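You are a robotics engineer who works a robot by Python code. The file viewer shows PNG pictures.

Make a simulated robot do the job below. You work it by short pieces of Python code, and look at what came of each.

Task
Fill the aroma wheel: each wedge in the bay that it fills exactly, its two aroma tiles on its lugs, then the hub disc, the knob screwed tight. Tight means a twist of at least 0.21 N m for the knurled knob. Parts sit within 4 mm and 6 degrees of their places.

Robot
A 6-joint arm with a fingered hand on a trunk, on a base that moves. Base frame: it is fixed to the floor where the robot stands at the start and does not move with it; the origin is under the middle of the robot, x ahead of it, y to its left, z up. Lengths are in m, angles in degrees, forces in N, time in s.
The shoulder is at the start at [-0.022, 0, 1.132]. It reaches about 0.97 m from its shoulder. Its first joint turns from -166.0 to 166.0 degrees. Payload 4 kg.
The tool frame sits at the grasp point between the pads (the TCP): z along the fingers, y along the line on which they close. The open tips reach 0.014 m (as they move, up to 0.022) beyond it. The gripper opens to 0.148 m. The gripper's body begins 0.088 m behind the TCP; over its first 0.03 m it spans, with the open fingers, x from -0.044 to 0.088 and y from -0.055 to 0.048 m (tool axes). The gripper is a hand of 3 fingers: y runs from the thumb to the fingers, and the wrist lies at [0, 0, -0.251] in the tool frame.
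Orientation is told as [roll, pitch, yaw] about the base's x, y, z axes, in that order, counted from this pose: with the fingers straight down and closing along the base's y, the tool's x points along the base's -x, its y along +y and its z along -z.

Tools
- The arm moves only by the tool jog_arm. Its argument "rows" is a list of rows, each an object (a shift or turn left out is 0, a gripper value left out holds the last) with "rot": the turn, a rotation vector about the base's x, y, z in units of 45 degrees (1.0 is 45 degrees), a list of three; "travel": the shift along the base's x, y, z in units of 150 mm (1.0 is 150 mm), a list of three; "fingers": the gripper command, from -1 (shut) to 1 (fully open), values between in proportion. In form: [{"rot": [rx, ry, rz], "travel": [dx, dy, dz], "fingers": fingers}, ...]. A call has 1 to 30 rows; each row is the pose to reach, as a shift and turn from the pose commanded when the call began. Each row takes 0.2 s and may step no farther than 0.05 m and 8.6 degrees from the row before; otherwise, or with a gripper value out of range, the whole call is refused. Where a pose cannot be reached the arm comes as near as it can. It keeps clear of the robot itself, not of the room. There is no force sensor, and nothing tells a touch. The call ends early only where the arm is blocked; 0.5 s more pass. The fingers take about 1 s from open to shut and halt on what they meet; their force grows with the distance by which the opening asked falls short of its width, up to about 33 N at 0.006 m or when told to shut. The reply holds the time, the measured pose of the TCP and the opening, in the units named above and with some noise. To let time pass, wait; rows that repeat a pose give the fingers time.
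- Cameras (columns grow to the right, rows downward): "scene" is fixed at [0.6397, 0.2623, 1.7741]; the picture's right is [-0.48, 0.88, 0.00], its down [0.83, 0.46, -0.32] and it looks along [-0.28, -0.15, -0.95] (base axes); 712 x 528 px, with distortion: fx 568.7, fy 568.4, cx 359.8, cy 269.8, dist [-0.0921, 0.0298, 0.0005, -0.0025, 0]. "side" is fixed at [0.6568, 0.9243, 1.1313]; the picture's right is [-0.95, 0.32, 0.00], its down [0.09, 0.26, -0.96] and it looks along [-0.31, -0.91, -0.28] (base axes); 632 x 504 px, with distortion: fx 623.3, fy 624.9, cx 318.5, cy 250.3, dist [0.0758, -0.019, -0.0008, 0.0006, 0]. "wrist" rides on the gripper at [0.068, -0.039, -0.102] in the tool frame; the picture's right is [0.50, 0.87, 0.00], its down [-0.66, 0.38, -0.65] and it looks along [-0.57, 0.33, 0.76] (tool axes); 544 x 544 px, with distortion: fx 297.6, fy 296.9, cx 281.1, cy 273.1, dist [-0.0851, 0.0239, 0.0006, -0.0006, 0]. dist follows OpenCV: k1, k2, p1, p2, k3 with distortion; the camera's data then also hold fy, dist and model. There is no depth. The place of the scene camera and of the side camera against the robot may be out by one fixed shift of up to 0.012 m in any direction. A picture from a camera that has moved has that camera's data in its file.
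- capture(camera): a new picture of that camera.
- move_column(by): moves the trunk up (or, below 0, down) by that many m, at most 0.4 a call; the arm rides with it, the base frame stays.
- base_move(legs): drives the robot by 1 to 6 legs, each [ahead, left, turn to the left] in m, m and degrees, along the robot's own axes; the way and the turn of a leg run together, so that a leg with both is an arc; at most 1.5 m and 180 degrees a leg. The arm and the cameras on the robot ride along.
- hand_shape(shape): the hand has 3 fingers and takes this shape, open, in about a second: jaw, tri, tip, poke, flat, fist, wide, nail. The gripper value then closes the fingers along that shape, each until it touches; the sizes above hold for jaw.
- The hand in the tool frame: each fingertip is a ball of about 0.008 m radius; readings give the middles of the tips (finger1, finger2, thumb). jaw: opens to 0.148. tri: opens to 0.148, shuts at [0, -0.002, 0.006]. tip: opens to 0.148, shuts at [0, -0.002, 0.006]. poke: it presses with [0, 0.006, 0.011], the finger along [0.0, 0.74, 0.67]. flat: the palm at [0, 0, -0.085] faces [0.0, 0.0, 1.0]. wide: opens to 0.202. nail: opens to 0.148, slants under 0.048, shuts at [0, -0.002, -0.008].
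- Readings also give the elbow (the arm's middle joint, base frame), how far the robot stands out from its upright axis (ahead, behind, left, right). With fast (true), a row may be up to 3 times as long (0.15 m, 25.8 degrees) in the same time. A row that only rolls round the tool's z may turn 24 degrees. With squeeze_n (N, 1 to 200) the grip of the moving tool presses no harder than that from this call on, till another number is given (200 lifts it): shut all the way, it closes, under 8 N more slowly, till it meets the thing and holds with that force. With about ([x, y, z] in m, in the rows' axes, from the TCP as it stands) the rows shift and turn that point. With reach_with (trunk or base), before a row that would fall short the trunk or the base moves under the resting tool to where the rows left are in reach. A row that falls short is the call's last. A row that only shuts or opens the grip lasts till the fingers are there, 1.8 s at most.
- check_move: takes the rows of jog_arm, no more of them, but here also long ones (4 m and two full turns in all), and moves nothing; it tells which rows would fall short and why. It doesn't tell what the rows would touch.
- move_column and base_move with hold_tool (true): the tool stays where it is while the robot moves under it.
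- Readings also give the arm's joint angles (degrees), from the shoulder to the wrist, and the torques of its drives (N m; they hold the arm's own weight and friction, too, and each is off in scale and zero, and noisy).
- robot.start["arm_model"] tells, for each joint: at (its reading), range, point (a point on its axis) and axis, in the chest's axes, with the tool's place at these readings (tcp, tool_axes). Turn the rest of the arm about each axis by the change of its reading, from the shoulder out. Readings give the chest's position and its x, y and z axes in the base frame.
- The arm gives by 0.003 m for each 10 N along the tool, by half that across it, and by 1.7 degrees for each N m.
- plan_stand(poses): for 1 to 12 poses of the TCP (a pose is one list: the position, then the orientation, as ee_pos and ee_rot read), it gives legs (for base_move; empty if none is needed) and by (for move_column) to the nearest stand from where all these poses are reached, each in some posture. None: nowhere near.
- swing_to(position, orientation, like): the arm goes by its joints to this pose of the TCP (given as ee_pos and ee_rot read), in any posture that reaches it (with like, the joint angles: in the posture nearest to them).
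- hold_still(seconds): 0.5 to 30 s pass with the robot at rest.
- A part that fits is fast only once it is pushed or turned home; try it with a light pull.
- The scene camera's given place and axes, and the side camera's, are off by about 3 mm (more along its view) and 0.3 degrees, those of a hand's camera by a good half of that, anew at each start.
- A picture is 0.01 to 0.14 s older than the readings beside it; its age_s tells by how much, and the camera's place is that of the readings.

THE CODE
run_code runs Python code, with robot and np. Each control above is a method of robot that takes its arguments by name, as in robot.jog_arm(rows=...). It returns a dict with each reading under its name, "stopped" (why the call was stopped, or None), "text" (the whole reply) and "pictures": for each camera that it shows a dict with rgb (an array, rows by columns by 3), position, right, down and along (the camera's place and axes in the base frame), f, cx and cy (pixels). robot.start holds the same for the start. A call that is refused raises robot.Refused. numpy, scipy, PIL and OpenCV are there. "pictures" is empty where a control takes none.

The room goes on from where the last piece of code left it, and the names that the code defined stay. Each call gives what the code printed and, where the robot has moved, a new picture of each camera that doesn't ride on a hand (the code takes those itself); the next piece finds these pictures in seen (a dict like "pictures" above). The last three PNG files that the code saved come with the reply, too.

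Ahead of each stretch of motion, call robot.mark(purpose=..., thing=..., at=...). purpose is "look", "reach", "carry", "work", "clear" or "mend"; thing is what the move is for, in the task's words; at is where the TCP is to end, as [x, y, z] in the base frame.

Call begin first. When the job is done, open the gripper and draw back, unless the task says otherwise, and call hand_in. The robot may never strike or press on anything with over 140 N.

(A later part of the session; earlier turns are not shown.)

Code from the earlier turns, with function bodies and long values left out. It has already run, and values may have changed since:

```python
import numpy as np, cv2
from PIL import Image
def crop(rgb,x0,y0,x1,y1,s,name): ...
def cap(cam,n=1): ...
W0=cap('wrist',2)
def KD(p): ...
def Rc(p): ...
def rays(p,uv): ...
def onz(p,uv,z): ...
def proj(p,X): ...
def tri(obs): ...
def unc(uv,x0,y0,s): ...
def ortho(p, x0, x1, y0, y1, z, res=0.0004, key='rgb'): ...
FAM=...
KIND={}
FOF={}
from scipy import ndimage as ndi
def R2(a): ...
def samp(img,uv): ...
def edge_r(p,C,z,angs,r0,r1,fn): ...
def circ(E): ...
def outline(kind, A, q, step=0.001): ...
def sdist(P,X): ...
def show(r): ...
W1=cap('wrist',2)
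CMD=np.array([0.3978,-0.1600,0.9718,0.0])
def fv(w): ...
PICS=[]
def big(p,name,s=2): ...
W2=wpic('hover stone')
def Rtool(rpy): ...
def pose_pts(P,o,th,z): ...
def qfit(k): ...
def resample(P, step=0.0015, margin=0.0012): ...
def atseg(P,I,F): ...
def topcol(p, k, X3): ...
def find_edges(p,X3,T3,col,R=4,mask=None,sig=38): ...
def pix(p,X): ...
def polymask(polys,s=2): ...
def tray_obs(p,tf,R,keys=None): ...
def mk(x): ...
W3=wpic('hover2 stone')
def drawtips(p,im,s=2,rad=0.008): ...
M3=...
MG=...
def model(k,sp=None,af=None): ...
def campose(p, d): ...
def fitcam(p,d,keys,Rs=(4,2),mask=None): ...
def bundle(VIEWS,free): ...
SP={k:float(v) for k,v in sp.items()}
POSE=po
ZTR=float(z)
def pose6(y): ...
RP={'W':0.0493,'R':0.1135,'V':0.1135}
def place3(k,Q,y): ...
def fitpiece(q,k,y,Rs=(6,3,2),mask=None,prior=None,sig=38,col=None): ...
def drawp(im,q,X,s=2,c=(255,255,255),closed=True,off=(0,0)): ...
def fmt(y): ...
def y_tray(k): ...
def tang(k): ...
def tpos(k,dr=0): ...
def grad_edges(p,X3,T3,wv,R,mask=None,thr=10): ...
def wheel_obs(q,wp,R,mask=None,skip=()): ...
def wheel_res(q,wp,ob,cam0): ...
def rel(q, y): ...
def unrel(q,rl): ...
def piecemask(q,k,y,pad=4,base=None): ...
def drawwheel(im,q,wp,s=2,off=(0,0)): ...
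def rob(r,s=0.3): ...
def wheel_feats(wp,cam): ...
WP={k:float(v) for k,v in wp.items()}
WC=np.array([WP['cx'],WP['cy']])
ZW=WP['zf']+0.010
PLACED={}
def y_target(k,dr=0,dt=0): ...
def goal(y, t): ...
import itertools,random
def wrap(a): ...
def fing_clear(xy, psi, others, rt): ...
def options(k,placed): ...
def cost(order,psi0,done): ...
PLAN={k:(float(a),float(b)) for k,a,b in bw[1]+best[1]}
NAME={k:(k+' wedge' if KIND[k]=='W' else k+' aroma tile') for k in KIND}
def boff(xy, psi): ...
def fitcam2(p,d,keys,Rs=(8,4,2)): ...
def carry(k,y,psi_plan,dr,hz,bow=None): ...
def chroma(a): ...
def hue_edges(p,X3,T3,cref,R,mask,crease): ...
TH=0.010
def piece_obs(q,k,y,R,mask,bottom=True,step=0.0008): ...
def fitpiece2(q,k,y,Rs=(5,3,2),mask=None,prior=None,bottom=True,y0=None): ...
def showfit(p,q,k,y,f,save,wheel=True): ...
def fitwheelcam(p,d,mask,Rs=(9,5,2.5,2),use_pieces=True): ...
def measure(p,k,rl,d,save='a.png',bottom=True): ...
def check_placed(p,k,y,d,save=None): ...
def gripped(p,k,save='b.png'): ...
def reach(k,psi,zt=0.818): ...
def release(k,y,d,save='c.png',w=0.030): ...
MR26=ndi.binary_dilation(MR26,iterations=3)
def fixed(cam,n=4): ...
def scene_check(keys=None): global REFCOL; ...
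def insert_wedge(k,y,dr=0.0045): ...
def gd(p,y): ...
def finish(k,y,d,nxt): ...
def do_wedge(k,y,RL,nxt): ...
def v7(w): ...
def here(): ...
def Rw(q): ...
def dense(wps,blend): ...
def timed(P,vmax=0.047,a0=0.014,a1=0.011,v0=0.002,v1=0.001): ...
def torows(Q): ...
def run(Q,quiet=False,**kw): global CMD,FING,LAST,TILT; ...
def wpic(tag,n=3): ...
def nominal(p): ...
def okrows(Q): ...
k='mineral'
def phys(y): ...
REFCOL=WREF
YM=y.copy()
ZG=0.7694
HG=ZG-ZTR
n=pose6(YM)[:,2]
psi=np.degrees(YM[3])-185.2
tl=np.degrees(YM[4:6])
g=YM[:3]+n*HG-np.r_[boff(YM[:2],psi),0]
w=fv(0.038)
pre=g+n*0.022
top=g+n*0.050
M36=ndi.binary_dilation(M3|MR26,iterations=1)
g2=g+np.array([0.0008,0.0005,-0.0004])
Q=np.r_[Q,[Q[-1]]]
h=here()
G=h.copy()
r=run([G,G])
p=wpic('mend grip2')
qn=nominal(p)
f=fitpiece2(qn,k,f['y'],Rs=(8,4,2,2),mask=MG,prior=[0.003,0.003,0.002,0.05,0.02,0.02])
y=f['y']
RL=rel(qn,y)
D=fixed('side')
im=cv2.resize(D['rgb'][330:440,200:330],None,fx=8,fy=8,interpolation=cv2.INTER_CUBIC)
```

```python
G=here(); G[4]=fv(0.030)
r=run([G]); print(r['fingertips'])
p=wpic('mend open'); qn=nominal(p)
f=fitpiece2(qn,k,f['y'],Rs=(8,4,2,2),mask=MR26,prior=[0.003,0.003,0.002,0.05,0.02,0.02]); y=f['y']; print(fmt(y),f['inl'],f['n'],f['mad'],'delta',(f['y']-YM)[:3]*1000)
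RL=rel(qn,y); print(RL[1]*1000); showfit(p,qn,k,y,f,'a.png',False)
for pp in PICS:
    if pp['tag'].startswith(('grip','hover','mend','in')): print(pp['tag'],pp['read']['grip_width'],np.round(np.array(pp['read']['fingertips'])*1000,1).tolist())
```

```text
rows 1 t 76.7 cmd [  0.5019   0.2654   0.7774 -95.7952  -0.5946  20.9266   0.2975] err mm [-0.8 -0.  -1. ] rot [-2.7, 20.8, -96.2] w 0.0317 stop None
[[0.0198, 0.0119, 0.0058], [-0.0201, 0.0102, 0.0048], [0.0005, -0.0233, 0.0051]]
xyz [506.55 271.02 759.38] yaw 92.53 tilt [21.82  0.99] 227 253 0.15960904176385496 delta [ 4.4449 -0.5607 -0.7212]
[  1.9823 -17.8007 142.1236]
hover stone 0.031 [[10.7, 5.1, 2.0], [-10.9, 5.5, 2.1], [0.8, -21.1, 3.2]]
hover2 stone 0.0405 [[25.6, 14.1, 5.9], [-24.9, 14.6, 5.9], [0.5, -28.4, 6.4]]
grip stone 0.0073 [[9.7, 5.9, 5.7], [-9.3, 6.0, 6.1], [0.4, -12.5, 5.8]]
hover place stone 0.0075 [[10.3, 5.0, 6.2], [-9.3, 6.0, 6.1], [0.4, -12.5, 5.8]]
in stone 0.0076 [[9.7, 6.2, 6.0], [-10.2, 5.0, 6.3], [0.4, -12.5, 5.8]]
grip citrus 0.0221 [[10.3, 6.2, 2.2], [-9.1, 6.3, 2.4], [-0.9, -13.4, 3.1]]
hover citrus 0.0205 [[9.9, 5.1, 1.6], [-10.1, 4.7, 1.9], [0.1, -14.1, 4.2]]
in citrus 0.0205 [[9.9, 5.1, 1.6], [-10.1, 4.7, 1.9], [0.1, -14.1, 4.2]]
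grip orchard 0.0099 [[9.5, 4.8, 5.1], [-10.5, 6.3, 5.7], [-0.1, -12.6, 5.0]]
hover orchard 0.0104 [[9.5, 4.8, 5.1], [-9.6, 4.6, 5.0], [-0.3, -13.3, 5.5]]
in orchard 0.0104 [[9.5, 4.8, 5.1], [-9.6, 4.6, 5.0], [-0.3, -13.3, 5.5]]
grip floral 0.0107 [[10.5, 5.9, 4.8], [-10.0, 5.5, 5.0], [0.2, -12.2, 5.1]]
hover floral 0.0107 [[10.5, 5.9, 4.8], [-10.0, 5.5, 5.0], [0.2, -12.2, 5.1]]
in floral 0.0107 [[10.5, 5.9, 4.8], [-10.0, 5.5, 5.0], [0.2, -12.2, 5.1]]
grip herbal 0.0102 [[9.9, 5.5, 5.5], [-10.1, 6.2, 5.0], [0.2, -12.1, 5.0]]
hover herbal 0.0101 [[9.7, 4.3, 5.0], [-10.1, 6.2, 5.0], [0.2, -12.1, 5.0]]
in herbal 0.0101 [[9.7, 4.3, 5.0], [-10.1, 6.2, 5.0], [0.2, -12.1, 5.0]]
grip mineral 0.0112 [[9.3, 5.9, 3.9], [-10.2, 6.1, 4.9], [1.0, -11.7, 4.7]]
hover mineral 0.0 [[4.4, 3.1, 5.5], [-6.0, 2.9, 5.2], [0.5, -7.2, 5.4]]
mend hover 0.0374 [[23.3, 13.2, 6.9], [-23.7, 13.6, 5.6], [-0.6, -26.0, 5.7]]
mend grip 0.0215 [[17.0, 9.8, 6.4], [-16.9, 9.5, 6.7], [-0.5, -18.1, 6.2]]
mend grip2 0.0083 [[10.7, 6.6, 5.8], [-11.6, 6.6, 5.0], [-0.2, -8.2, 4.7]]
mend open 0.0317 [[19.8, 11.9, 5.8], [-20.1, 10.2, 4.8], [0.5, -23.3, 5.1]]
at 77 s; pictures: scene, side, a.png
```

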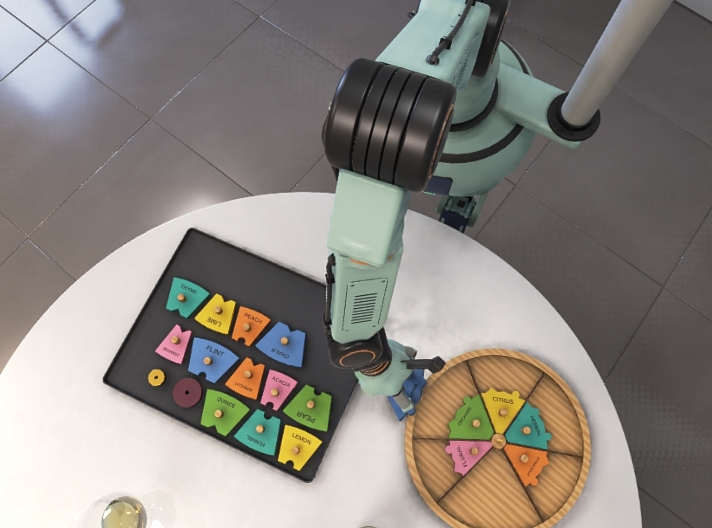

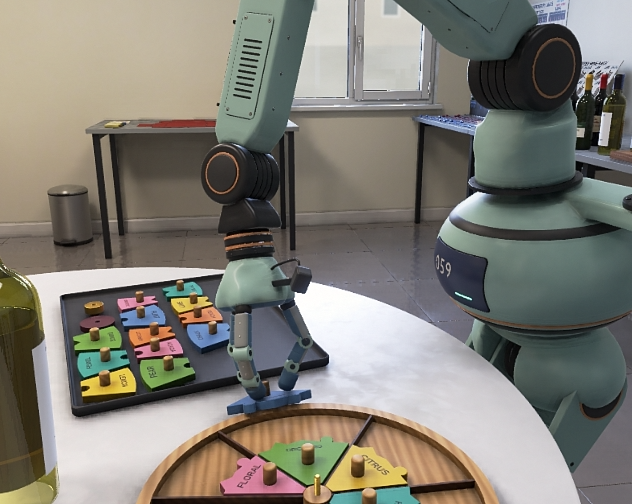

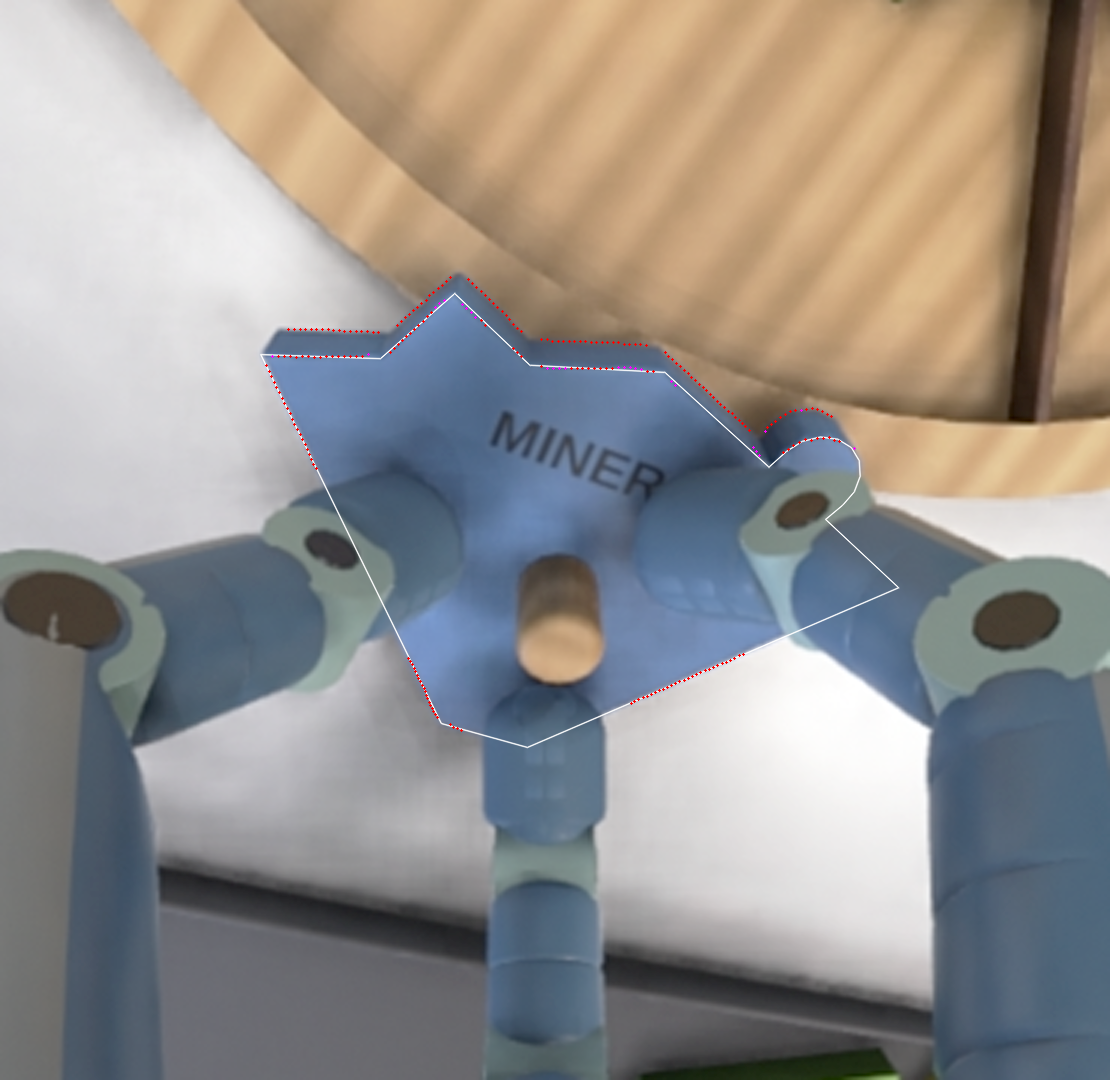

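```python
ZG=0.7707; HG=ZG-ZTR
h=here(); nn=Rw(h).apply([0,0,1]); G=h.copy(); G[:3]=y[:3]+nn*HG-p['b']; print((G-h)[:3]*1000,(G-h)[:3]@nn*1000)
G2=G.copy(); G2[4]=-1
r=run([(h+G)/2,G,G2],squeeze_n=7); print(r['fingertips'])
p=wpic('mend grip3'); qn=nominal(p)
f=fitpiece2(qn,k,f['y'],Rs=(8,4,2,2),mask=MG,prior=[0.003,0.003,0.002,0.05,0.02,0.02]); y=f['y']; print(fmt(y),f['inl'],f['n'],f['mad'],'delta',(f['y']-YM)[:3]*1000)
RL=rel(qn,y); print(RL[1]*1000); showfit(p,qn,k,y,f,'a.png',False)
D=fixed('side'); im=cv2.resize(D['rgb'][330:440,200:330],None,fx=8,fy=8,interpolation=cv2.INTER_CUBIC); Image.fromarray(im).save('b.png')
```

```text
[ 3.6662 -1.2073 -0.2746] 0.19336795141723154
rows 3 t 79.0 cmd [  0.5056   0.2642   0.7772 -95.7952  -1.      20.9266   0.2975] err mm [-0.7  0.1  0. ] rot [-2.7, 20.8, -96.2] w 0.0107 stop None
[[0.0099, 0.0063, 0.0052], [-0.0112, 0.0062, 0.006], [-0.0006, -0.0128, 0.0048]]
xyz [507.5  269.4  758.89] yaw 93.40 tilt [21.07  1.16] 263 282 0.1565386801710213 delta [ 5.3971 -2.1748 -1.2129]
[ -0.6781 -18.3849 141.7131]
at 79 s; pictures: scene, side, a.png, b.png
```

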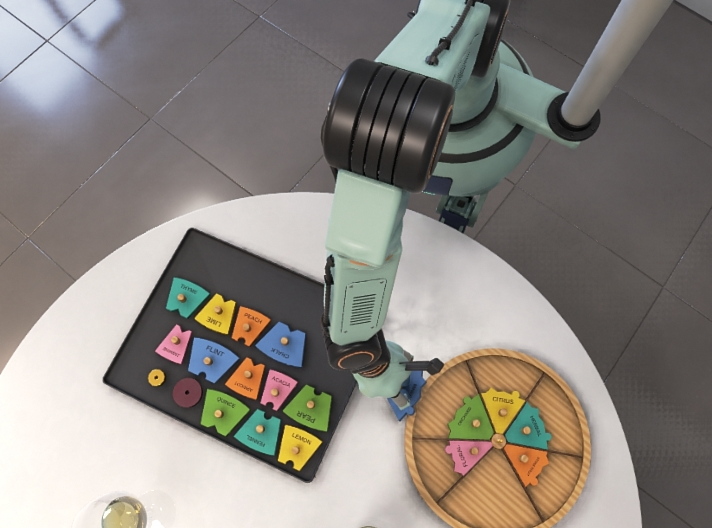

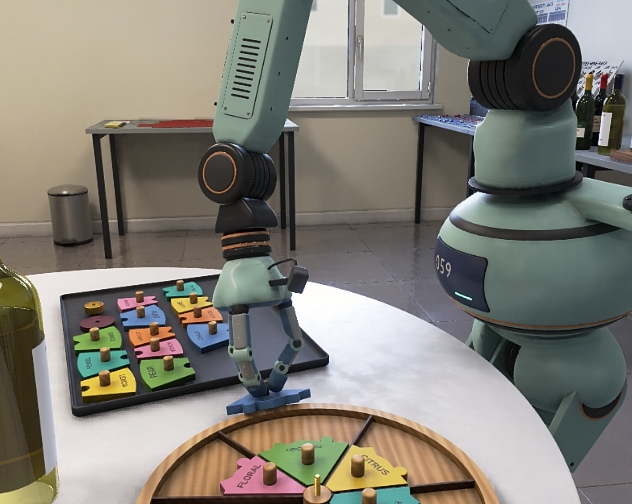

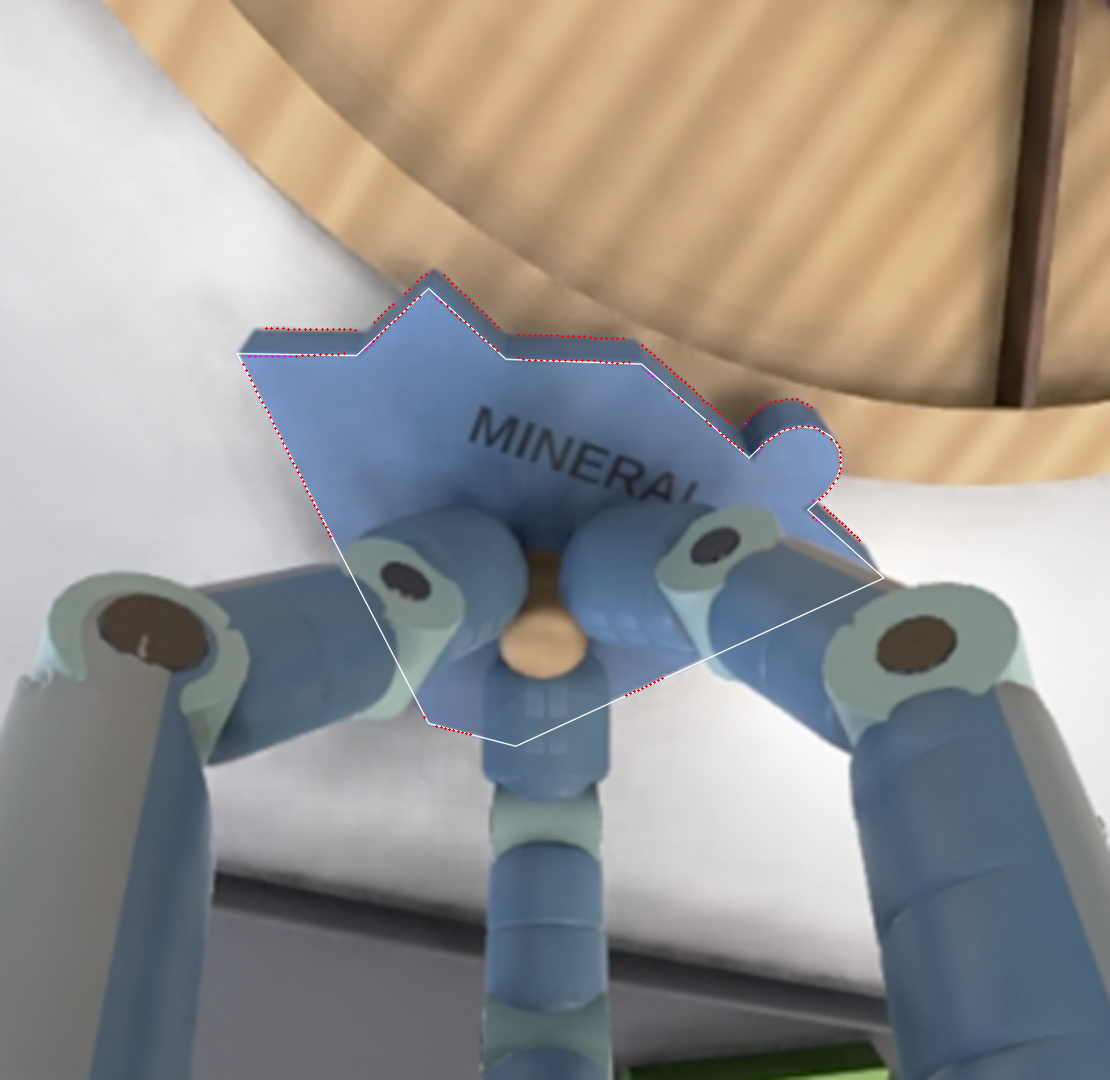

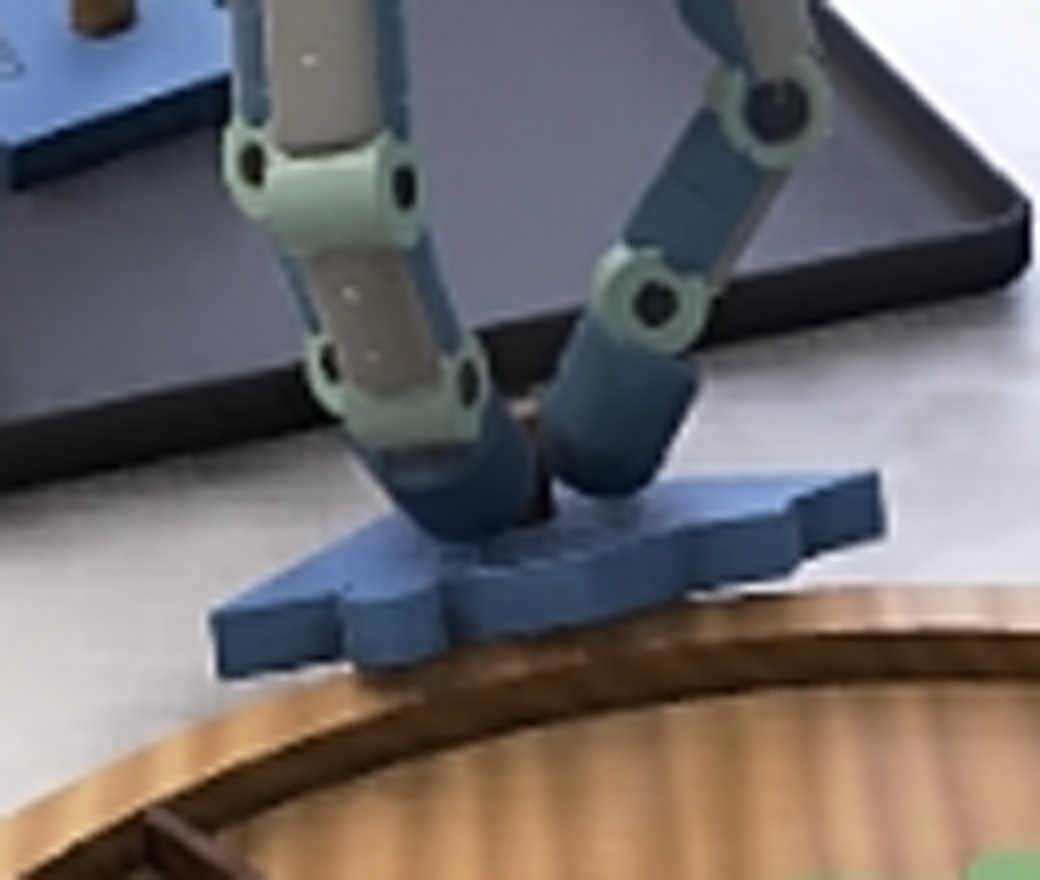

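```python
def goal(y,t,tilt=None):
    # commanded pose that takes the held piece from pose y to pose t; with tilt given, the hand takes that tilt (degrees)
    h=here(); Rh=Rw(h).as_matrix(); Rp=pose6(y); A=Rh.T@Rp; off=Rh.T@(y[:3]-h[:3])
    if tilt is None:
        R=pose6(t)@A.T; z=R[:,2]; ax=np.cross([0,0,1],z); tilt=np.degrees(ax/max(np.linalg.norm(ax),1e-12)*np.arccos(np.clip(z[2],-1,1)))[:2]
    psi=np.degrees(t[3])-np.degrees(np.arctan2(A[1,0]-A[0,1],A[0,0]+A[1,1])); psi=h[3]+wrap(psi-h[3])
    G=np.r_[0,0,0,psi,h[4],tilt]; b=y[:3]-h[:3]; b0=np.r_[boff(h[:2],h[3]),0]
    G[:3]=t[:3]-b0-Rw(G).as_matrix()@Rh.T@(b-b0)
    return G
t=y_target(k,0.0045); t[2]+=0.014
G=goal(y,t,tilt=[0,0]); G[:2]-=boff(G[:2],G[3])-boff(CMD[:2],CMD[3]); print(G)
h=here(); zt=0.831
Q=timed(dense([h,np.r_[h[0],h[1]-0.004,zt,h[3],-1,h[5]*0.6,0],np.r_[G[:2],zt,G[3:]],G],[(0.05,0.05),(0.04,0.028)])); print(Q); okrows(Q)
robot.mark(purpose='mend',thing='mineral wedge',at=[float(G[0]),float(G[1]),float(G[2]-0.014)])
r=run(Q); print(r['fingertips'])
p=wpic('hover '+k); y,RL,d,q=measure(p,k,RL,np.zeros(6)); gd(p,y)
print('finger gap mm',fing_clear(tpos(k),CMD[3],[(v[:2],0.0065) for v in PLACED.values()]+[(WC,0.003)],0.023)*1000)
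```

```text
[   0.5549    0.4797    0.794  -170.4886   -1.        0.        0.    ]
[[   0.5056    0.2637    0.7838  -95.7952   -1.       19.8992    0.261 ]
 [   0.5056    0.2627    0.8003  -95.8674   -1.       17.3121    0.1695]
 [   0.5071    0.2676    0.8232  -98.0981   -1.       13.3779    0.043 ]
 [   0.5117    0.2876    0.831  -105.1145   -1.       10.9894    0.    ]
 [   0.517     0.3111    0.831  -113.0981   -1.        9.6474    0.    ]
 [   0.5223    0.3345    0.831  -121.0816   -1.        8.3053    0.    ]
 [   0.5275    0.358     0.831  -129.0652   -1.        6.9633    0.    ]
 [   0.5328    0.3815    0.831  -137.0488   -1.        5.6212    0.    ]
 [   0.5381    0.4049    0.831  -145.0324   -1.        4.2792    0.    ]
 [   0.5434    0.4284    0.831  -153.0159   -1.        2.9372    0.    ]
 [   0.5483    0.4503    0.831  -160.4875   -1.        1.6812    0.    ]
 [   0.5522    0.4676    0.83   -166.3637   -1.        0.6934    0.    ]
 [   0.5545    0.4781    0.817  -169.9556   -1.        0.0896    0.    ]
 [   0.5549    0.4797    0.8006 -170.4886   -1.        0.        0.    ]
 [   0.5549    0.4797    0.794  -170.4886   -1.        0.        0.    ]]
rows 15 t 82.5 cmd [   0.5549    0.4797    0.794  -170.4886   -1.        0.        0.    ] err mm [-0.1 -0.2  1. ] rot [0.0, 0.1, -170.4] w 0.0107 stop None
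[[0.0099, 0.0063, 0.0052], [-0.0111, 0.0064, 0.0056], [0.0003, -0.0124, 0.0057]]
in hand moved [-0.03 -0.26 -0.08] [-1.19 -1.14  0.52] peg in cam [ -0.49 -18.3  141.9 ]
cam d [-0.3   1.8   0.15] [-0.18  0.07  0.05] n (609, 203) mad 0.16 sd [0.04 0.06 0.04]
piece xyz [555.7  480.47 775.36] yaw 17.41 tilt [-0.46  0.68] n 242 228 mad 0.17 sd [0.04 0.04 0.09] | free: xyz [555.68 480.48 775.36] yaw 17.52 tilt [-0.83  0.68]
OFF target: radial 4.43 tangential 1.21 z 14.30 yaw -1.14
finger gap mm 5.3800250029247465
at 82 s; pictures: scene, side, a.png
```

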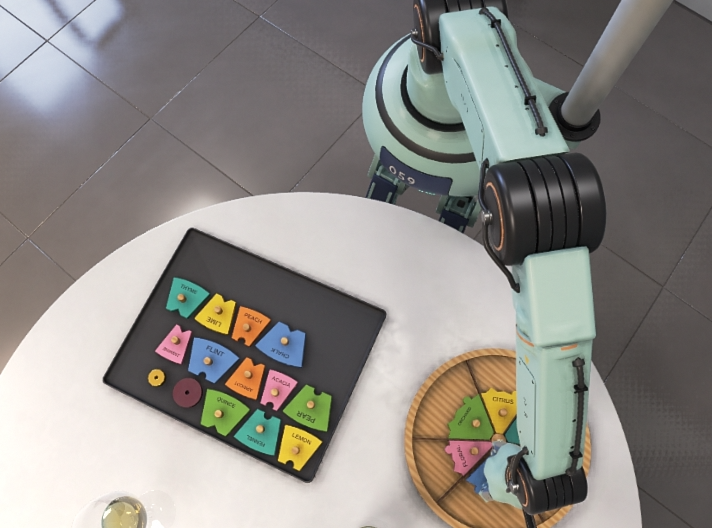

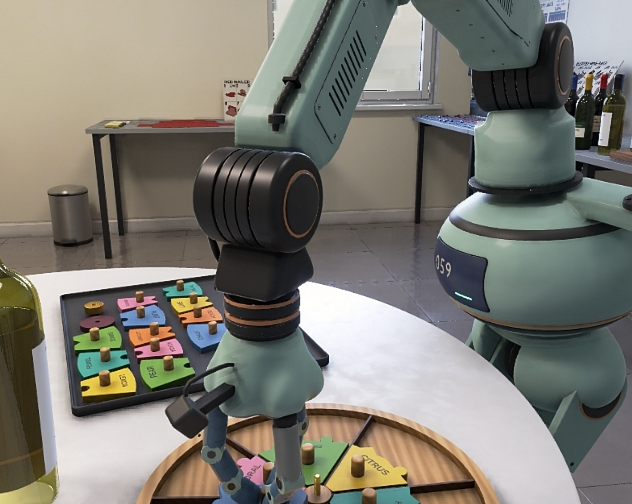

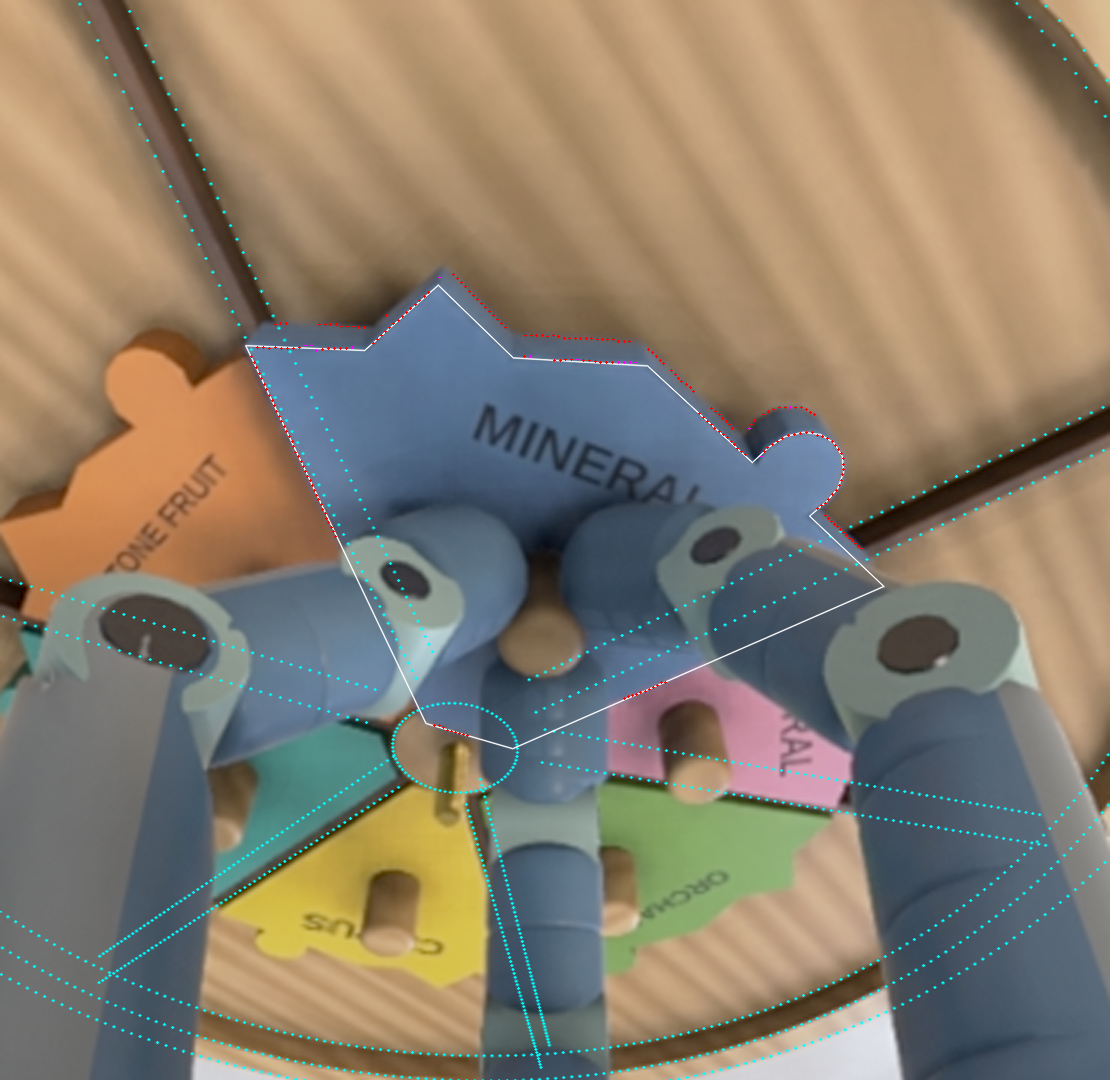

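```python
def insert_wedge(k,y,dr=0.0045):
    z0=y[2]-ZW
    G1=goal(y,y_target(k,dr),tilt=[0,0]); G2=goal(y,y_target(k,-0.0009),tilt=[0,0])
    up=lambda G,dz:G+np.array([0,0,dz,0,0,0,0])
    Q=np.array([up(G1,min(z0-0.001,0.012)),up(G1,0.008),up(G1,0.0035),up(G1*0.4+G2*0.6,0.0008),up(G2,-0.0003)])
    r=run(Q); return wpic('in '+k)
def release(k,y,d,save='c.png',w=0.030):
    robot.mark(purpose='clear',thing=NAME[k],at=[float(CMD[0]),float(CMD[1]),0.818])
    G=here(); G[4]=fv(max(w,LAST['grip_width']+0.012))
    r=run([G]); print(r['fingertips'])
    return check_placed(wpic('rel '+k),k,y,d,save)
robot.mark(purpose='carry',thing='mineral wedge',at=[float(CMD[0]-0.005),float(CMD[1]-0.002),float(CMD[2]-0.014)])
p=insert_wedge(k,y); y,RL,d,q=measure(p,k,RL,d,bottom=False,save=None)
if y[2]-ZW<0.002: f,f6=release(k,y,d)
```

```text
rows 5 t 83.8 cmd [   0.5502    0.4769    0.7794 -169.3468   -1.        0.        0.    ] err mm [-0.5 -1.4  0.2] rot [0.1, 0.2, -169.4] w 0.0106 stop None
in hand moved [ 0.26  0.42 -0.03] [ 0.14  0.17 -0.66] peg in cam [ -0.64 -18.68 141.62]
cam d [1.15 0.85 0.32] [-0.13  0.03 -0.07] n (510, 235) mad 0.15 sd [0.04 0.05 0.04]
piece xyz [552.24 477.28 760.8 ] yaw 18.58 tilt [-0.25 -0.03] n 176 171 mad 0.11 sd [0.05 0.05 0.09] | free: xyz [552.27 477.29 760.84] yaw 18.59 tilt [-0.25 -0.17]
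OFF target: radial 0.13 tangential -0.72 z -0.26 yaw 0.02
rows 1 t 84.9 cmd [   0.5502    0.4769    0.7794 -169.3468   -0.5946    0.        0.    ] err mm [ 0.5 -0.8  0.2] rot [0.1, 0.1, -169.3] w 0.0309 stop None
[[0.0191, 0.0113, 0.0048], [-0.0186, 0.0106, 0.0061], [0.0005, -0.0226, 0.006]]
PLACED mineral radial 0.27 tangential -0.76 yaw 0.04 mad 0.15 162 176 | free z -0.42 tilt [-0.31 -0.08] cam d [ 0.79  0.27 -0.16]
at 85 s; pictures: scene, side, c.png
```

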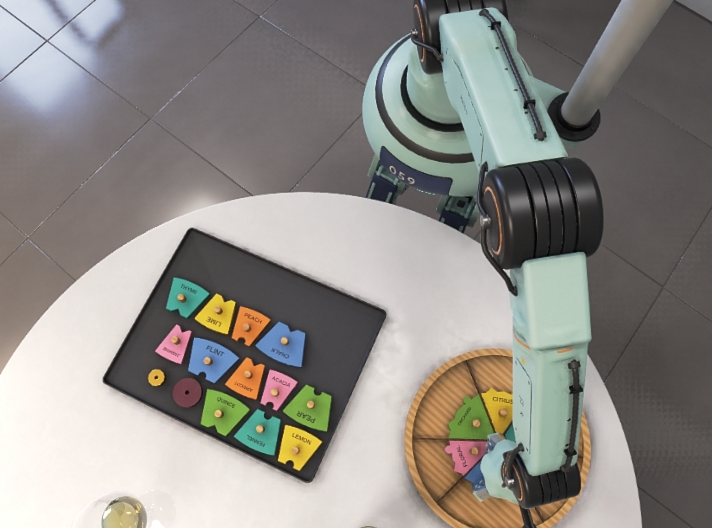

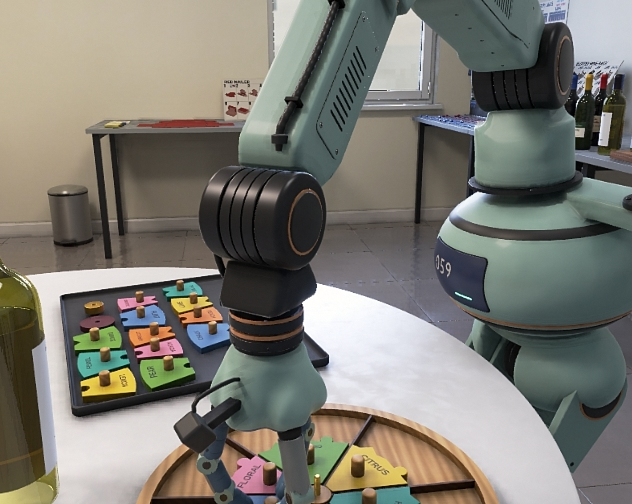

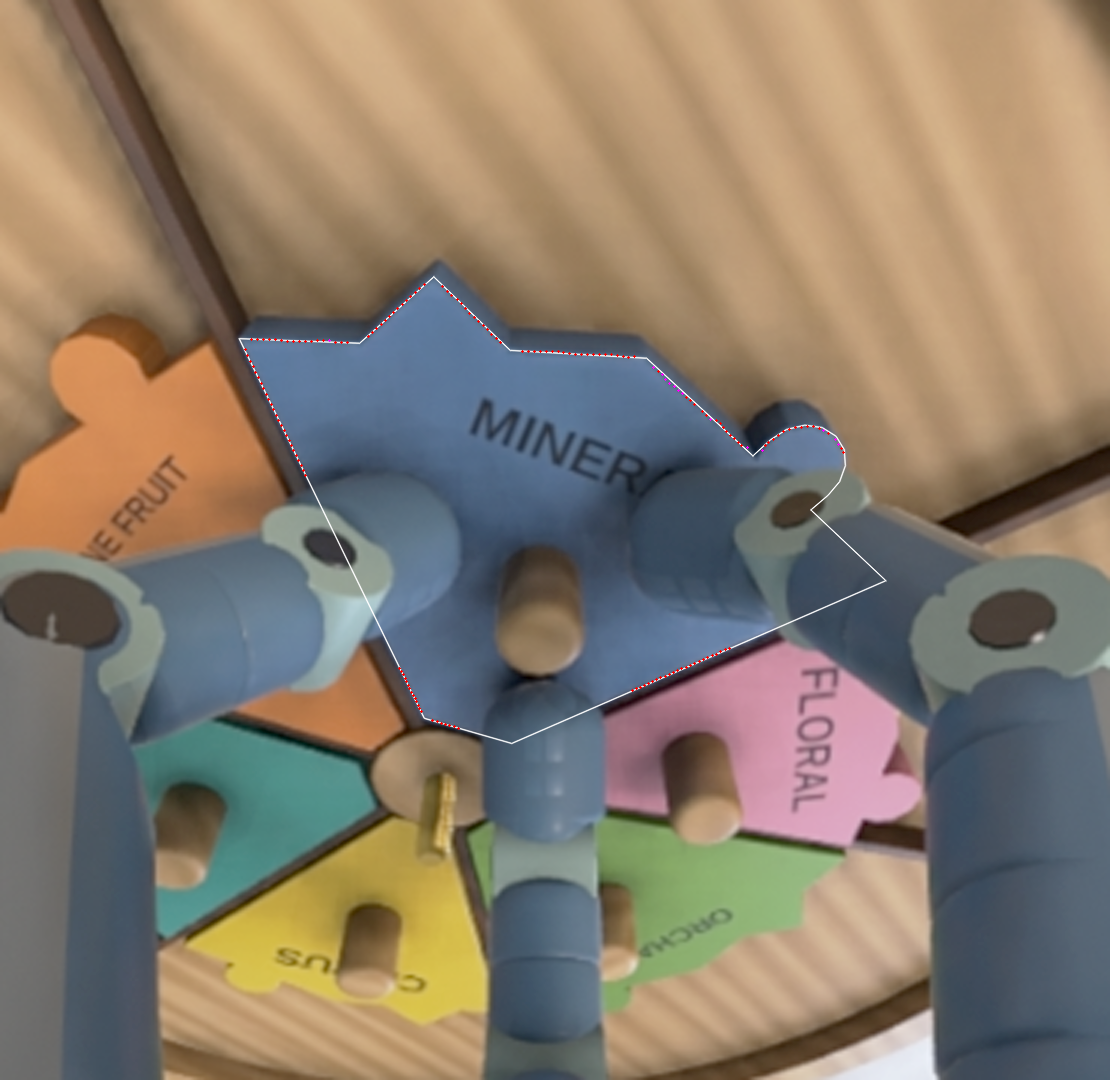

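```python
def piece_obs2(q,k,y,R,mask,bottom=True,step=0.0015):
    P=model(k); I,F=resample(P,step); Q,U=atseg(P,I,F); Rm=pose6(y); L=np.c_[Q-[RP[KIND[k]],0],np.zeros(len(Q))]
    X=L@Rm.T+y[:3]; T=np.c_[U,np.zeros(len(U))]@Rm.T; N=np.c_[U[:,1],-U[:,0],np.zeros(len(U))]@Rm.T
    Xc=(X-q['position'])@Rc(q).T; vis=(Xc[:,2]>0.03)&(np.hypot(Xc[:,0],Xc[:,1])<1.4*Xc[:,2])
    if vis.sum()<8: return None
    v=q['position']-X; fc=(v*N).sum(1)/v[:,2]; wpx=fc*TH*q['f']/np.linalg.norm(v,axis=1)*0.8
    top=((wpx<0.3)|(wpx>2.5))&vis; cr=np.where(wpx>2.5,1,0 if bottom else 2)
    idx=[np.where(top)[0]]; hs=[np.zeros(top.sum())]; cs=[cr[top]]
    if bottom and vis.all():
        b=np.where(wpx>2.5)[0]; poly=proj(q,place3(k,P,y)).astype(np.float32)
        if len(b):
            out=np.array([cv2.pointPolygonTest(poly,(float(a),float(c)),True)<-2 for a,c in proj(q,(L[b]-[0,0,TH])@Rm.T+y[:3])])
            idx.append(b[out]); hs.append(np.ones(out.sum())); cs.append(np.zeros(out.sum(),int))
    idx=np.concatenate(idx); hs=np.concatenate(hs); cr=np.concatenate(cs)
    if len(idx)<3: return None
    E,nv,ok=hue_edges(q,(L[idx]-hs[:,None]*[0,0,TH])@Rm.T+y[:3],T[idx],chroma(REFCOL[FOF[k]]),R,mask,cr)
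    if ok.sum()<5: return None
    return dict(k=k,I=I[idx][ok],F=F[idx][ok],h=hs[ok],cr=cr[ok],E=E[ok],nv=nv[ok])
def getq(p):
    q=dict(p); q.update(p['q']); return q
seq=['stone','citrus','orchard','floral','herbal','mineral']
BV=[]
full=dict(PLACED)
for pp in PICS:
    tag=pp['tag']; kk=tag.split()[-1]
    if tag.startswith('rel') or (tag.startswith('hover') and 'q' in pp and 'y' in pp):
        if 'q' not in pp:
            if kk!='stone': continue
            PLACED={}; q,_,_,_,_=fitwheelcam(pp,np.zeros(6),MR26|piecemask(nominal(dict(pp)),'stone',full['stone'])) if pp.pop('b',None) is None else fitwheelcam(pp,np.zeros(6),MR26); pp['q']={a:q[a] for a in ('position','right','down','along')}; PLACED=full
        q=getq(pp); pl=seq[:seq.index(kk)+tag.startswith('rel')]
        m=MR26.copy() if tag.startswith('rel') else MG|piecemask(q,kk,pp['y'])
        BV.append(dict(p=pp,q=q,kind='wheel',keys=pl,mask=m))
    elif tag.startswith('grip') and 'q' in pp:
        q=getq(pp); BV.append(dict(p=pp,q=q,kind='tray',keys=[j for j in KIND if j not in seq[:seq.index(kk)+1]],mask=MG|piecemask(q,kk,pp['y'],pad=5)))
for pp in (W1,W2,W3): BV.append(dict(p=pp,q=campose(pp,pp['d']),kind='tray',keys=list(KIND),mask=pp['mask']))
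print([(v['p'].get('tag'),len(v['keys'])) for v in BV])
def collect(R):
    for v in BV:
        q=v['q']; v['po']=[]; m=v['mask'].copy()
        for kk in v['keys']:
            yy=PLACED[kk] if v['kind']=='wheel' else y_tray(kk)
            o=piece_obs2(q,kk,yy,R,v['mask'],bottom=v['kind']=='tray')
            if o: v['po'].append(o)
            if v['kind']=='wheel': m|=piecemask(q,kk,yy,pad=3)
        v['wo']=wheel_obs(q,WP,R,m) if v['kind']=='wheel' else None
def bundle2(intr=False):
    global SP,WP,TH,ZW,POSE
    sn=[n for n in SP]; wn=['hr','ht','hb','w','rb','ri','ro']; ks=list(KIND); pk=list(PLACED)
    x0=np.r_[[SP[n] for n in sn],[WP[n] for n in wn],TH,0,0,0,0,0,0,np.concatenate([POSE[k]*[1,1,.05] for k in ks]),np.concatenate([PLACED[k][[0,1,3]]*[1,1,.05] for k in pk]),np.zeros(6*len(BV))]
    ng=len(sn)+len(wn)+7
    def un(x):
        sp=dict(zip(sn,x)); wp=dict(WP); wp.update(zip(wn,x[len(sn):])); th=x[ng-7]; ex=x[ng-6:ng]*1e3; i=ng
        po={k:x[i+3*j:i+3*j+3]/[1,1,.05] for j,k in enumerate(ks)}; i+=3*len(ks)
        pl={k:x[i+3*j:i+3*j+3]/[1,1,.05] for j,k in enumerate(pk)}; i+=3*len(pk)
        return sp,wp,th,ex,po,pl,x[i:].reshape(-1,6)
    def f(x,detail=False):
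        sp,wp,th,ex,po,pl,ds=un(x); M={k:model(k,sp) for k in ks}; out=[]; det=[]
        for v,d in zip(BV,ds):
            q=campose(v['q'],d); q['f']=q['f']+ex[3]; q['fy']=q['fy']+ex[3]; q['cx']=q['cx']+ex[4]; q['cy']=q['cy']+ex[5]; Xs=[]
            for o in v['po']:
                Q=atseg(M[o['k']],o['I'],o['F'])[0]
                if v['kind']=='tray': X=pose_pts(Q,po[o['k']][:2],po[o['k']][2],ZTR)
                else: a=pl[o['k']]; X=pose_pts(Q-[RP[KIND[o['k']]],0],a[:2],a[2],wp['zf']+th)
                X[:,2]-=o['h']*th; Xs.append(X)
            e=[]
            if Xs:
                cr=np.concatenate([o['cr'] for o in v['po']])
                e.append(((proj(q,np.concatenate(Xs))-np.concatenate([o['E'] for o in v['po']]))*np.concatenate([o['nv'] for o in v['po']])).sum(1)+ex[0]+ex[1]*(cr==1))
            if v['wo']: e.append(wheel_res(q,wp,v['wo'],v['q']['position'])+0.19+ex[2])
            e=np.concatenate(e); out.append(np.r_[rob(e),d[:3]/0.003*0.3,d[3:]/0.01*0.3]); det.append(np.median(np.abs(e)))
        out.append(np.r_[(sp['r2']-0.1495)/0.00002,ex[:3]/0.3*0.3,ex[3:]/(2 if intr else 0.001)*0.3,np.concatenate([(po[k]-POSE[k])/[0.0005,0.0005,0.004]*0.3 for k in ks])])
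        return det if detail else np.concatenate(out)
    x=x0.copy()
    for it in range(6):
        r0=f(x); J=np.array([(f(x+np.eye(len(x))[i]*1e-6)-r0)/1e-6 for i in range(len(x))]).T
        w=1.0; dx=-np.linalg.solve(J.T@J+1e-3*np.eye(len(x)),J.T@r0)
        while (f(x+dx*w)**2).sum()>(r0**2).sum() and w>0.01: w/=2
        x=x+dx*w
    print('cost',(f(x0)**2).sum(),(f(x)**2).sum(),len(r0),np.round(f(x,True),2))
    return un(x)
import time; t0=time.time(); collect(2.0); res=bundle2(); print(time.time()-t0)
def prs(res):
    sp,wp,th,ex,po,pl,ds=res
    print({k:round(float(v*1000),2) for k,v in sp.items()}); print({k:round(float(wp[k]*1000),2) for k in ['hr','ht','hb','w','rb','ri','ro']},'TH',th*1000,'ex',ex)
    for kk,a in pl.items(): t=y_target(kk); print(kk,np.round(R2(t[3]).T@(a[:2]-t[:2])*1000,2),round(wrap(np.degrees(a[2]-t[3])),2))
prs(res)
```

```text
[('rel stone', 1), ('hover citrus', 1), ('rel citrus', 2), ('grip orchard', 15), ('hover orchard', 2), ('rel orchard', 3), ('grip floral', 14), ('hover floral', 3), ('rel floral', 4), ('grip herbal', 13), ('hover herbal', 4), ('rel herbal', 5), ('grip mineral', 12), ('hover mineral', 5), ('rel mineral', 6), (None, 18), ('hover stone', 18), ('hover2 stone', 18)]
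cost 591.4410076439551 364.40606075999676 16123 [0.11 0.09 0.09 0.08 0.08 0.1  0.07 0.1  0.11 0.07 0.11 0.11 0.06 0.09 0.1  0.07 0.07 0.08]
46.02871608734131
{'g': 2.23, 'R1': 87.81, 'r0': 14.64, 'lr': 6.67, 'lc': 3.28, 'vw': 9.94, 'vh': 8.98, 'R2': 88.39, 'r2': 149.5, 'gt': 2.17, 'g2': 0.35, 'nr': 7.56, 'nc': 2.33, 'nw': 10.37, 'nh': 9.32}
{'hr': 7.2, 'ht': 8.8, 'hb': 9.53, 'w': 1.42, 'rb': 12.97, 'ri': 150.88, 'ro': 163.14} TH 9.481402306529084 ex [ 0.057  -0.1132 -0.137   0.     -0.0001 -0.    ]
stone [-0.36 -0.44] -0.05
citrus [-1.    0.07] 0.01
orchard [0.35 0.26] 0.16
floral [-1.25 -0.12] -0.06
herbal [-0.2  -0.43] 0.13
mineral [ 0.03 -0.64] 0.03
at 85 s; pictures: none, as the robot has not moved
```

```python
sp,wp,th,ex,po,pl,ds=res
SP={k:float(v) for k,v in sp.items()}; WP={k:float(v) for k,v in wp.items()}; TH=float(th); ZW=WP['zf']+TH; POSE=po
for kk,a in pl.items(): PLACED[kk]=np.r_[a[:2],ZW,a[2],0,0]
_wr=wheel_res
def wheel_res(q,wp,ob,cam0): return _wr(q,wp,ob,cam0)-0.137
_he=hue_edges
def hue_edges(p,X3,T3,cref,R,mask,crease):
    E,nv,ok=_he(p,X3,T3,cref,R,mask,crease); return E-nv*(0.057-0.113*(crease==1))[:,None],nv,ok
ZB=0.0002
# visibility of a held tile against its angle in the hand
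def vis_sd(k,relang):
    p={'cmd':np.array([0.5,0.2,0.78,0,-1,0,0.]),'f':W0['f'],'fy':W0['fy'],'cx':W0['cx'],'cy':W0['cy'],'dist':W0['dist'],'b':np.zeros(3)}; q=nominal(p)
    y=np.array([0.5,0.2,0.761,np.radians(relang),0,0]); P=model(k); I,F=resample(P,0.0008); Q,U=atseg(P,I,F)
    uv=proj(q,place3(k,Q,y)); tv=proj(q,place3(k,Q+U*0.0005,y))-uv; tv/=np.linalg.norm(tv,axis=1,keepdims=True); nv=np.c_[-tv[:,1],tv[:,0]]
    ok=~MG[np.round(uv[:,1]).astype(int),np.round(uv[:,0]).astype(int)]
    J=np.array([((proj(q,place3(k,Q[ok],y+np.eye(6)[i]*1e-5))-uv[ok])*nv[ok]).sum(1)/1e-5 for i in range(6)]).T
    C=np.linalg.inv(J.T@J/1.0**2+np.diag(1/np.array([1,1,0.0005,1,0.015,0.015])**2)); s=np.sqrt(np.diag(C))
    return max(s[0],s[1])*1000,np.degrees(s[3]),ok.sum()
tiles=[k for k in KIND if KIND[k]!='W']
VIS={k:{a:vis_sd(k,a) for a in range(0,360,10)} for k in tiles}
for k in ('acacia','jasmine','flint'): print(k,[(a,round(v[0],2),round(v[1],2)) for a,v in VIS[k].items() if a%30==0])
def options(k,placed,left):
    th=np.degrees(POSE[k][2]); dl=wrap(tang(k)-th); out=[]
    others=[(tpos(j),0.0065) for j in placed]; pk=y_tray(k)[:2]; azp=np.degrees(np.arctan2(pk[1]-0.109,pk[0]-0.063))
    ot=[(y_tray(j)[:2],0.0065) for j in left]
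    for D_ in ([dl] if abs(dl)<170 else [dl,dl-360*np.sign(dl)]):
        for psi in range(-200,60,5):
            if not(azp-225<psi<azp+45) or not(-175<psi+D_<90): continue
            v=VIS[k][int(round((th-psi)/10))%36*10]
            if fing_clear(tpos(k),psi+D_,others,0.023)>0.005 and fing_clear(pk,psi,ot,0.024)>0.004: out.append((psi,psi+D_,(v[1]/0.7)**2+(v[0]/0.5)**2))
    return out
OPT={}
def cost(order,psi0,done):
    st={psi0:(0,[])}; placed=list(done)
    for k in order:
        near=tuple(sorted(j for j in placed if np.linalg.norm(tpos(j)-tpos(k))<0.068))
        lf=tuple(sorted(j for j in tiles if j not in placed and j!=k and np.linalg.norm(y_tray(j)[:2]-y_tray(k)[:2])<0.066))
        if (k,near,lf) not in OPT: OPT[(k,near,lf)]=options(k,near,lf)
        op=np.array(OPT[(k,near,lf)]); ks_=np.array(list(st)); cs=np.array([st[a][0] for a in ks_])
        M=cs[None]+((op[:,0:1]-ks_[None])/60)**2+(np.abs(op[:,1:2]-op[:,0:1])/100)+((op[:,0:1]+op[:,1:2])/2+50)**2/300**2+op[:,2:3]
        j=M.argmin(1); st={op[i,1]:(M[i,j[i]],st[ks_[j[i]]][1]+[(k,op[i,0],op[i,1])]) for i in range(len(op))}; placed.append(k)
    return min(st.values(),key=lambda t:t[0])
random.seed(2); best=None
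for it in range(2500):
    fs=list(FAM); random.shuffle(fs); o=[]
    for w in fs: o+=list(FAM[w][:2])   # round notch first: the V notch has the more play for the second place
    c=cost(o,CMD[3],list(FAM))
    if best is None or c[0]<best[0]: best=c
print(best[0],[(k,int(a),round(float(b)),np.round(VIS[k][int(round((np.degrees(POSE[k][2])-a)/10))%36*10][:2],2).tolist()) for k,a,b in best[1]])
PLAN.update({k:(float(a),float(b)) for k,a,b in best[1]}); ORDER=[k for k,a,b in best[1]]
```

```text
acacia [(0, np.float64(0.2), np.float64(0.28)), (30, np.float64(0.16), np.float64(0.19)), (60, np.float64(0.2), np.float64(0.27)), (90, np.float64(0.25), np.float64(0.34)), (120, np.float64(0.13), np.float64(0.41)), (150, np.float64(0.19), np.float64(0.29)), (180, np.float64(0.15), np.float64(0.26)), (210, np.float64(0.12), np.float64(0.22)), (240, np.float64(0.18), np.float64(0.25)), (270, np.float64(0.21), np.float64(0.23)), (300, np.float64(0.29), np.float64(0.39)), (330, np.float64(0.21), np.float64(0.3))]
jasmine [(0, np.float64(0.21), np.float64(0.39)), (30, np.float64(0.17), np.float64(0.18)), (60, np.float64(0.21), np.float64(0.24)), (90, np.float64(0.25), np.float64(0.39)), (120, np.float64(0.18), np.float64(0.42)), (150, np.float64(0.17), np.float64(0.27)), (180, np.float64(0.15), np.float64(0.26)), (210, np.float64(0.11), np.float64(0.21)), (240, np.float64(0.17), np.float64(0.25)), (270, np.float64(0.19), np.float64(0.21)), (300, np.float64(0.22), np.float64(0.37)), (330, np.float64(0.19), np.float64(0.24))]
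flint [(0, np.float64(0.13), np.float64(0.11)), (30, np.float64(0.11), np.float64(0.21)), (60, np.float64(0.11), np.float64(0.11)), (90, np.float64(0.1), np.float64(0.14)), (120, np.float64(0.08), np.float64(0.12)), (150, np.float64(0.09), np.float64(0.12)), (180, np.float64(0.16), np.float64(0.2)), (210, np.float64(0.11), np.float64(0.27)), (240, np.float64(0.13), np.float64(0.21)), (270, np.float64(0.11), np.float64(0.12)), (300, np.float64(0.1), np.float64(0.13)), (330, np.float64(0.11), np.float64(0.14))]
13.199708438362135 [('acacia', -185, -62, [0.19, 0.18]), ('jasmine', -60, -95, [0.21, 0.24]), ('fennel', -105, 13, [0.1, 0.16]), ('thyme', 15, -15, [0.15, 0.18]), ('lemon', -5, -5, [0.12, 0.24]), ('lime', 10, -142, [0.2, 0.19]), ('flint', -150, 25, [0.11, 0.14]), ('chalk', 20, 53, [0.12, 0.14]), ('pear', 45, -75, [0.11, 0.15]), ('quince', -75, 19, [0.11, 0.13]), ('peach', 20, -96, [0.14, 0.2]), ('apricot', -95, -5, [0.16, 0.23])]
at 85 s; pictures: none, as the robot has not moved
```

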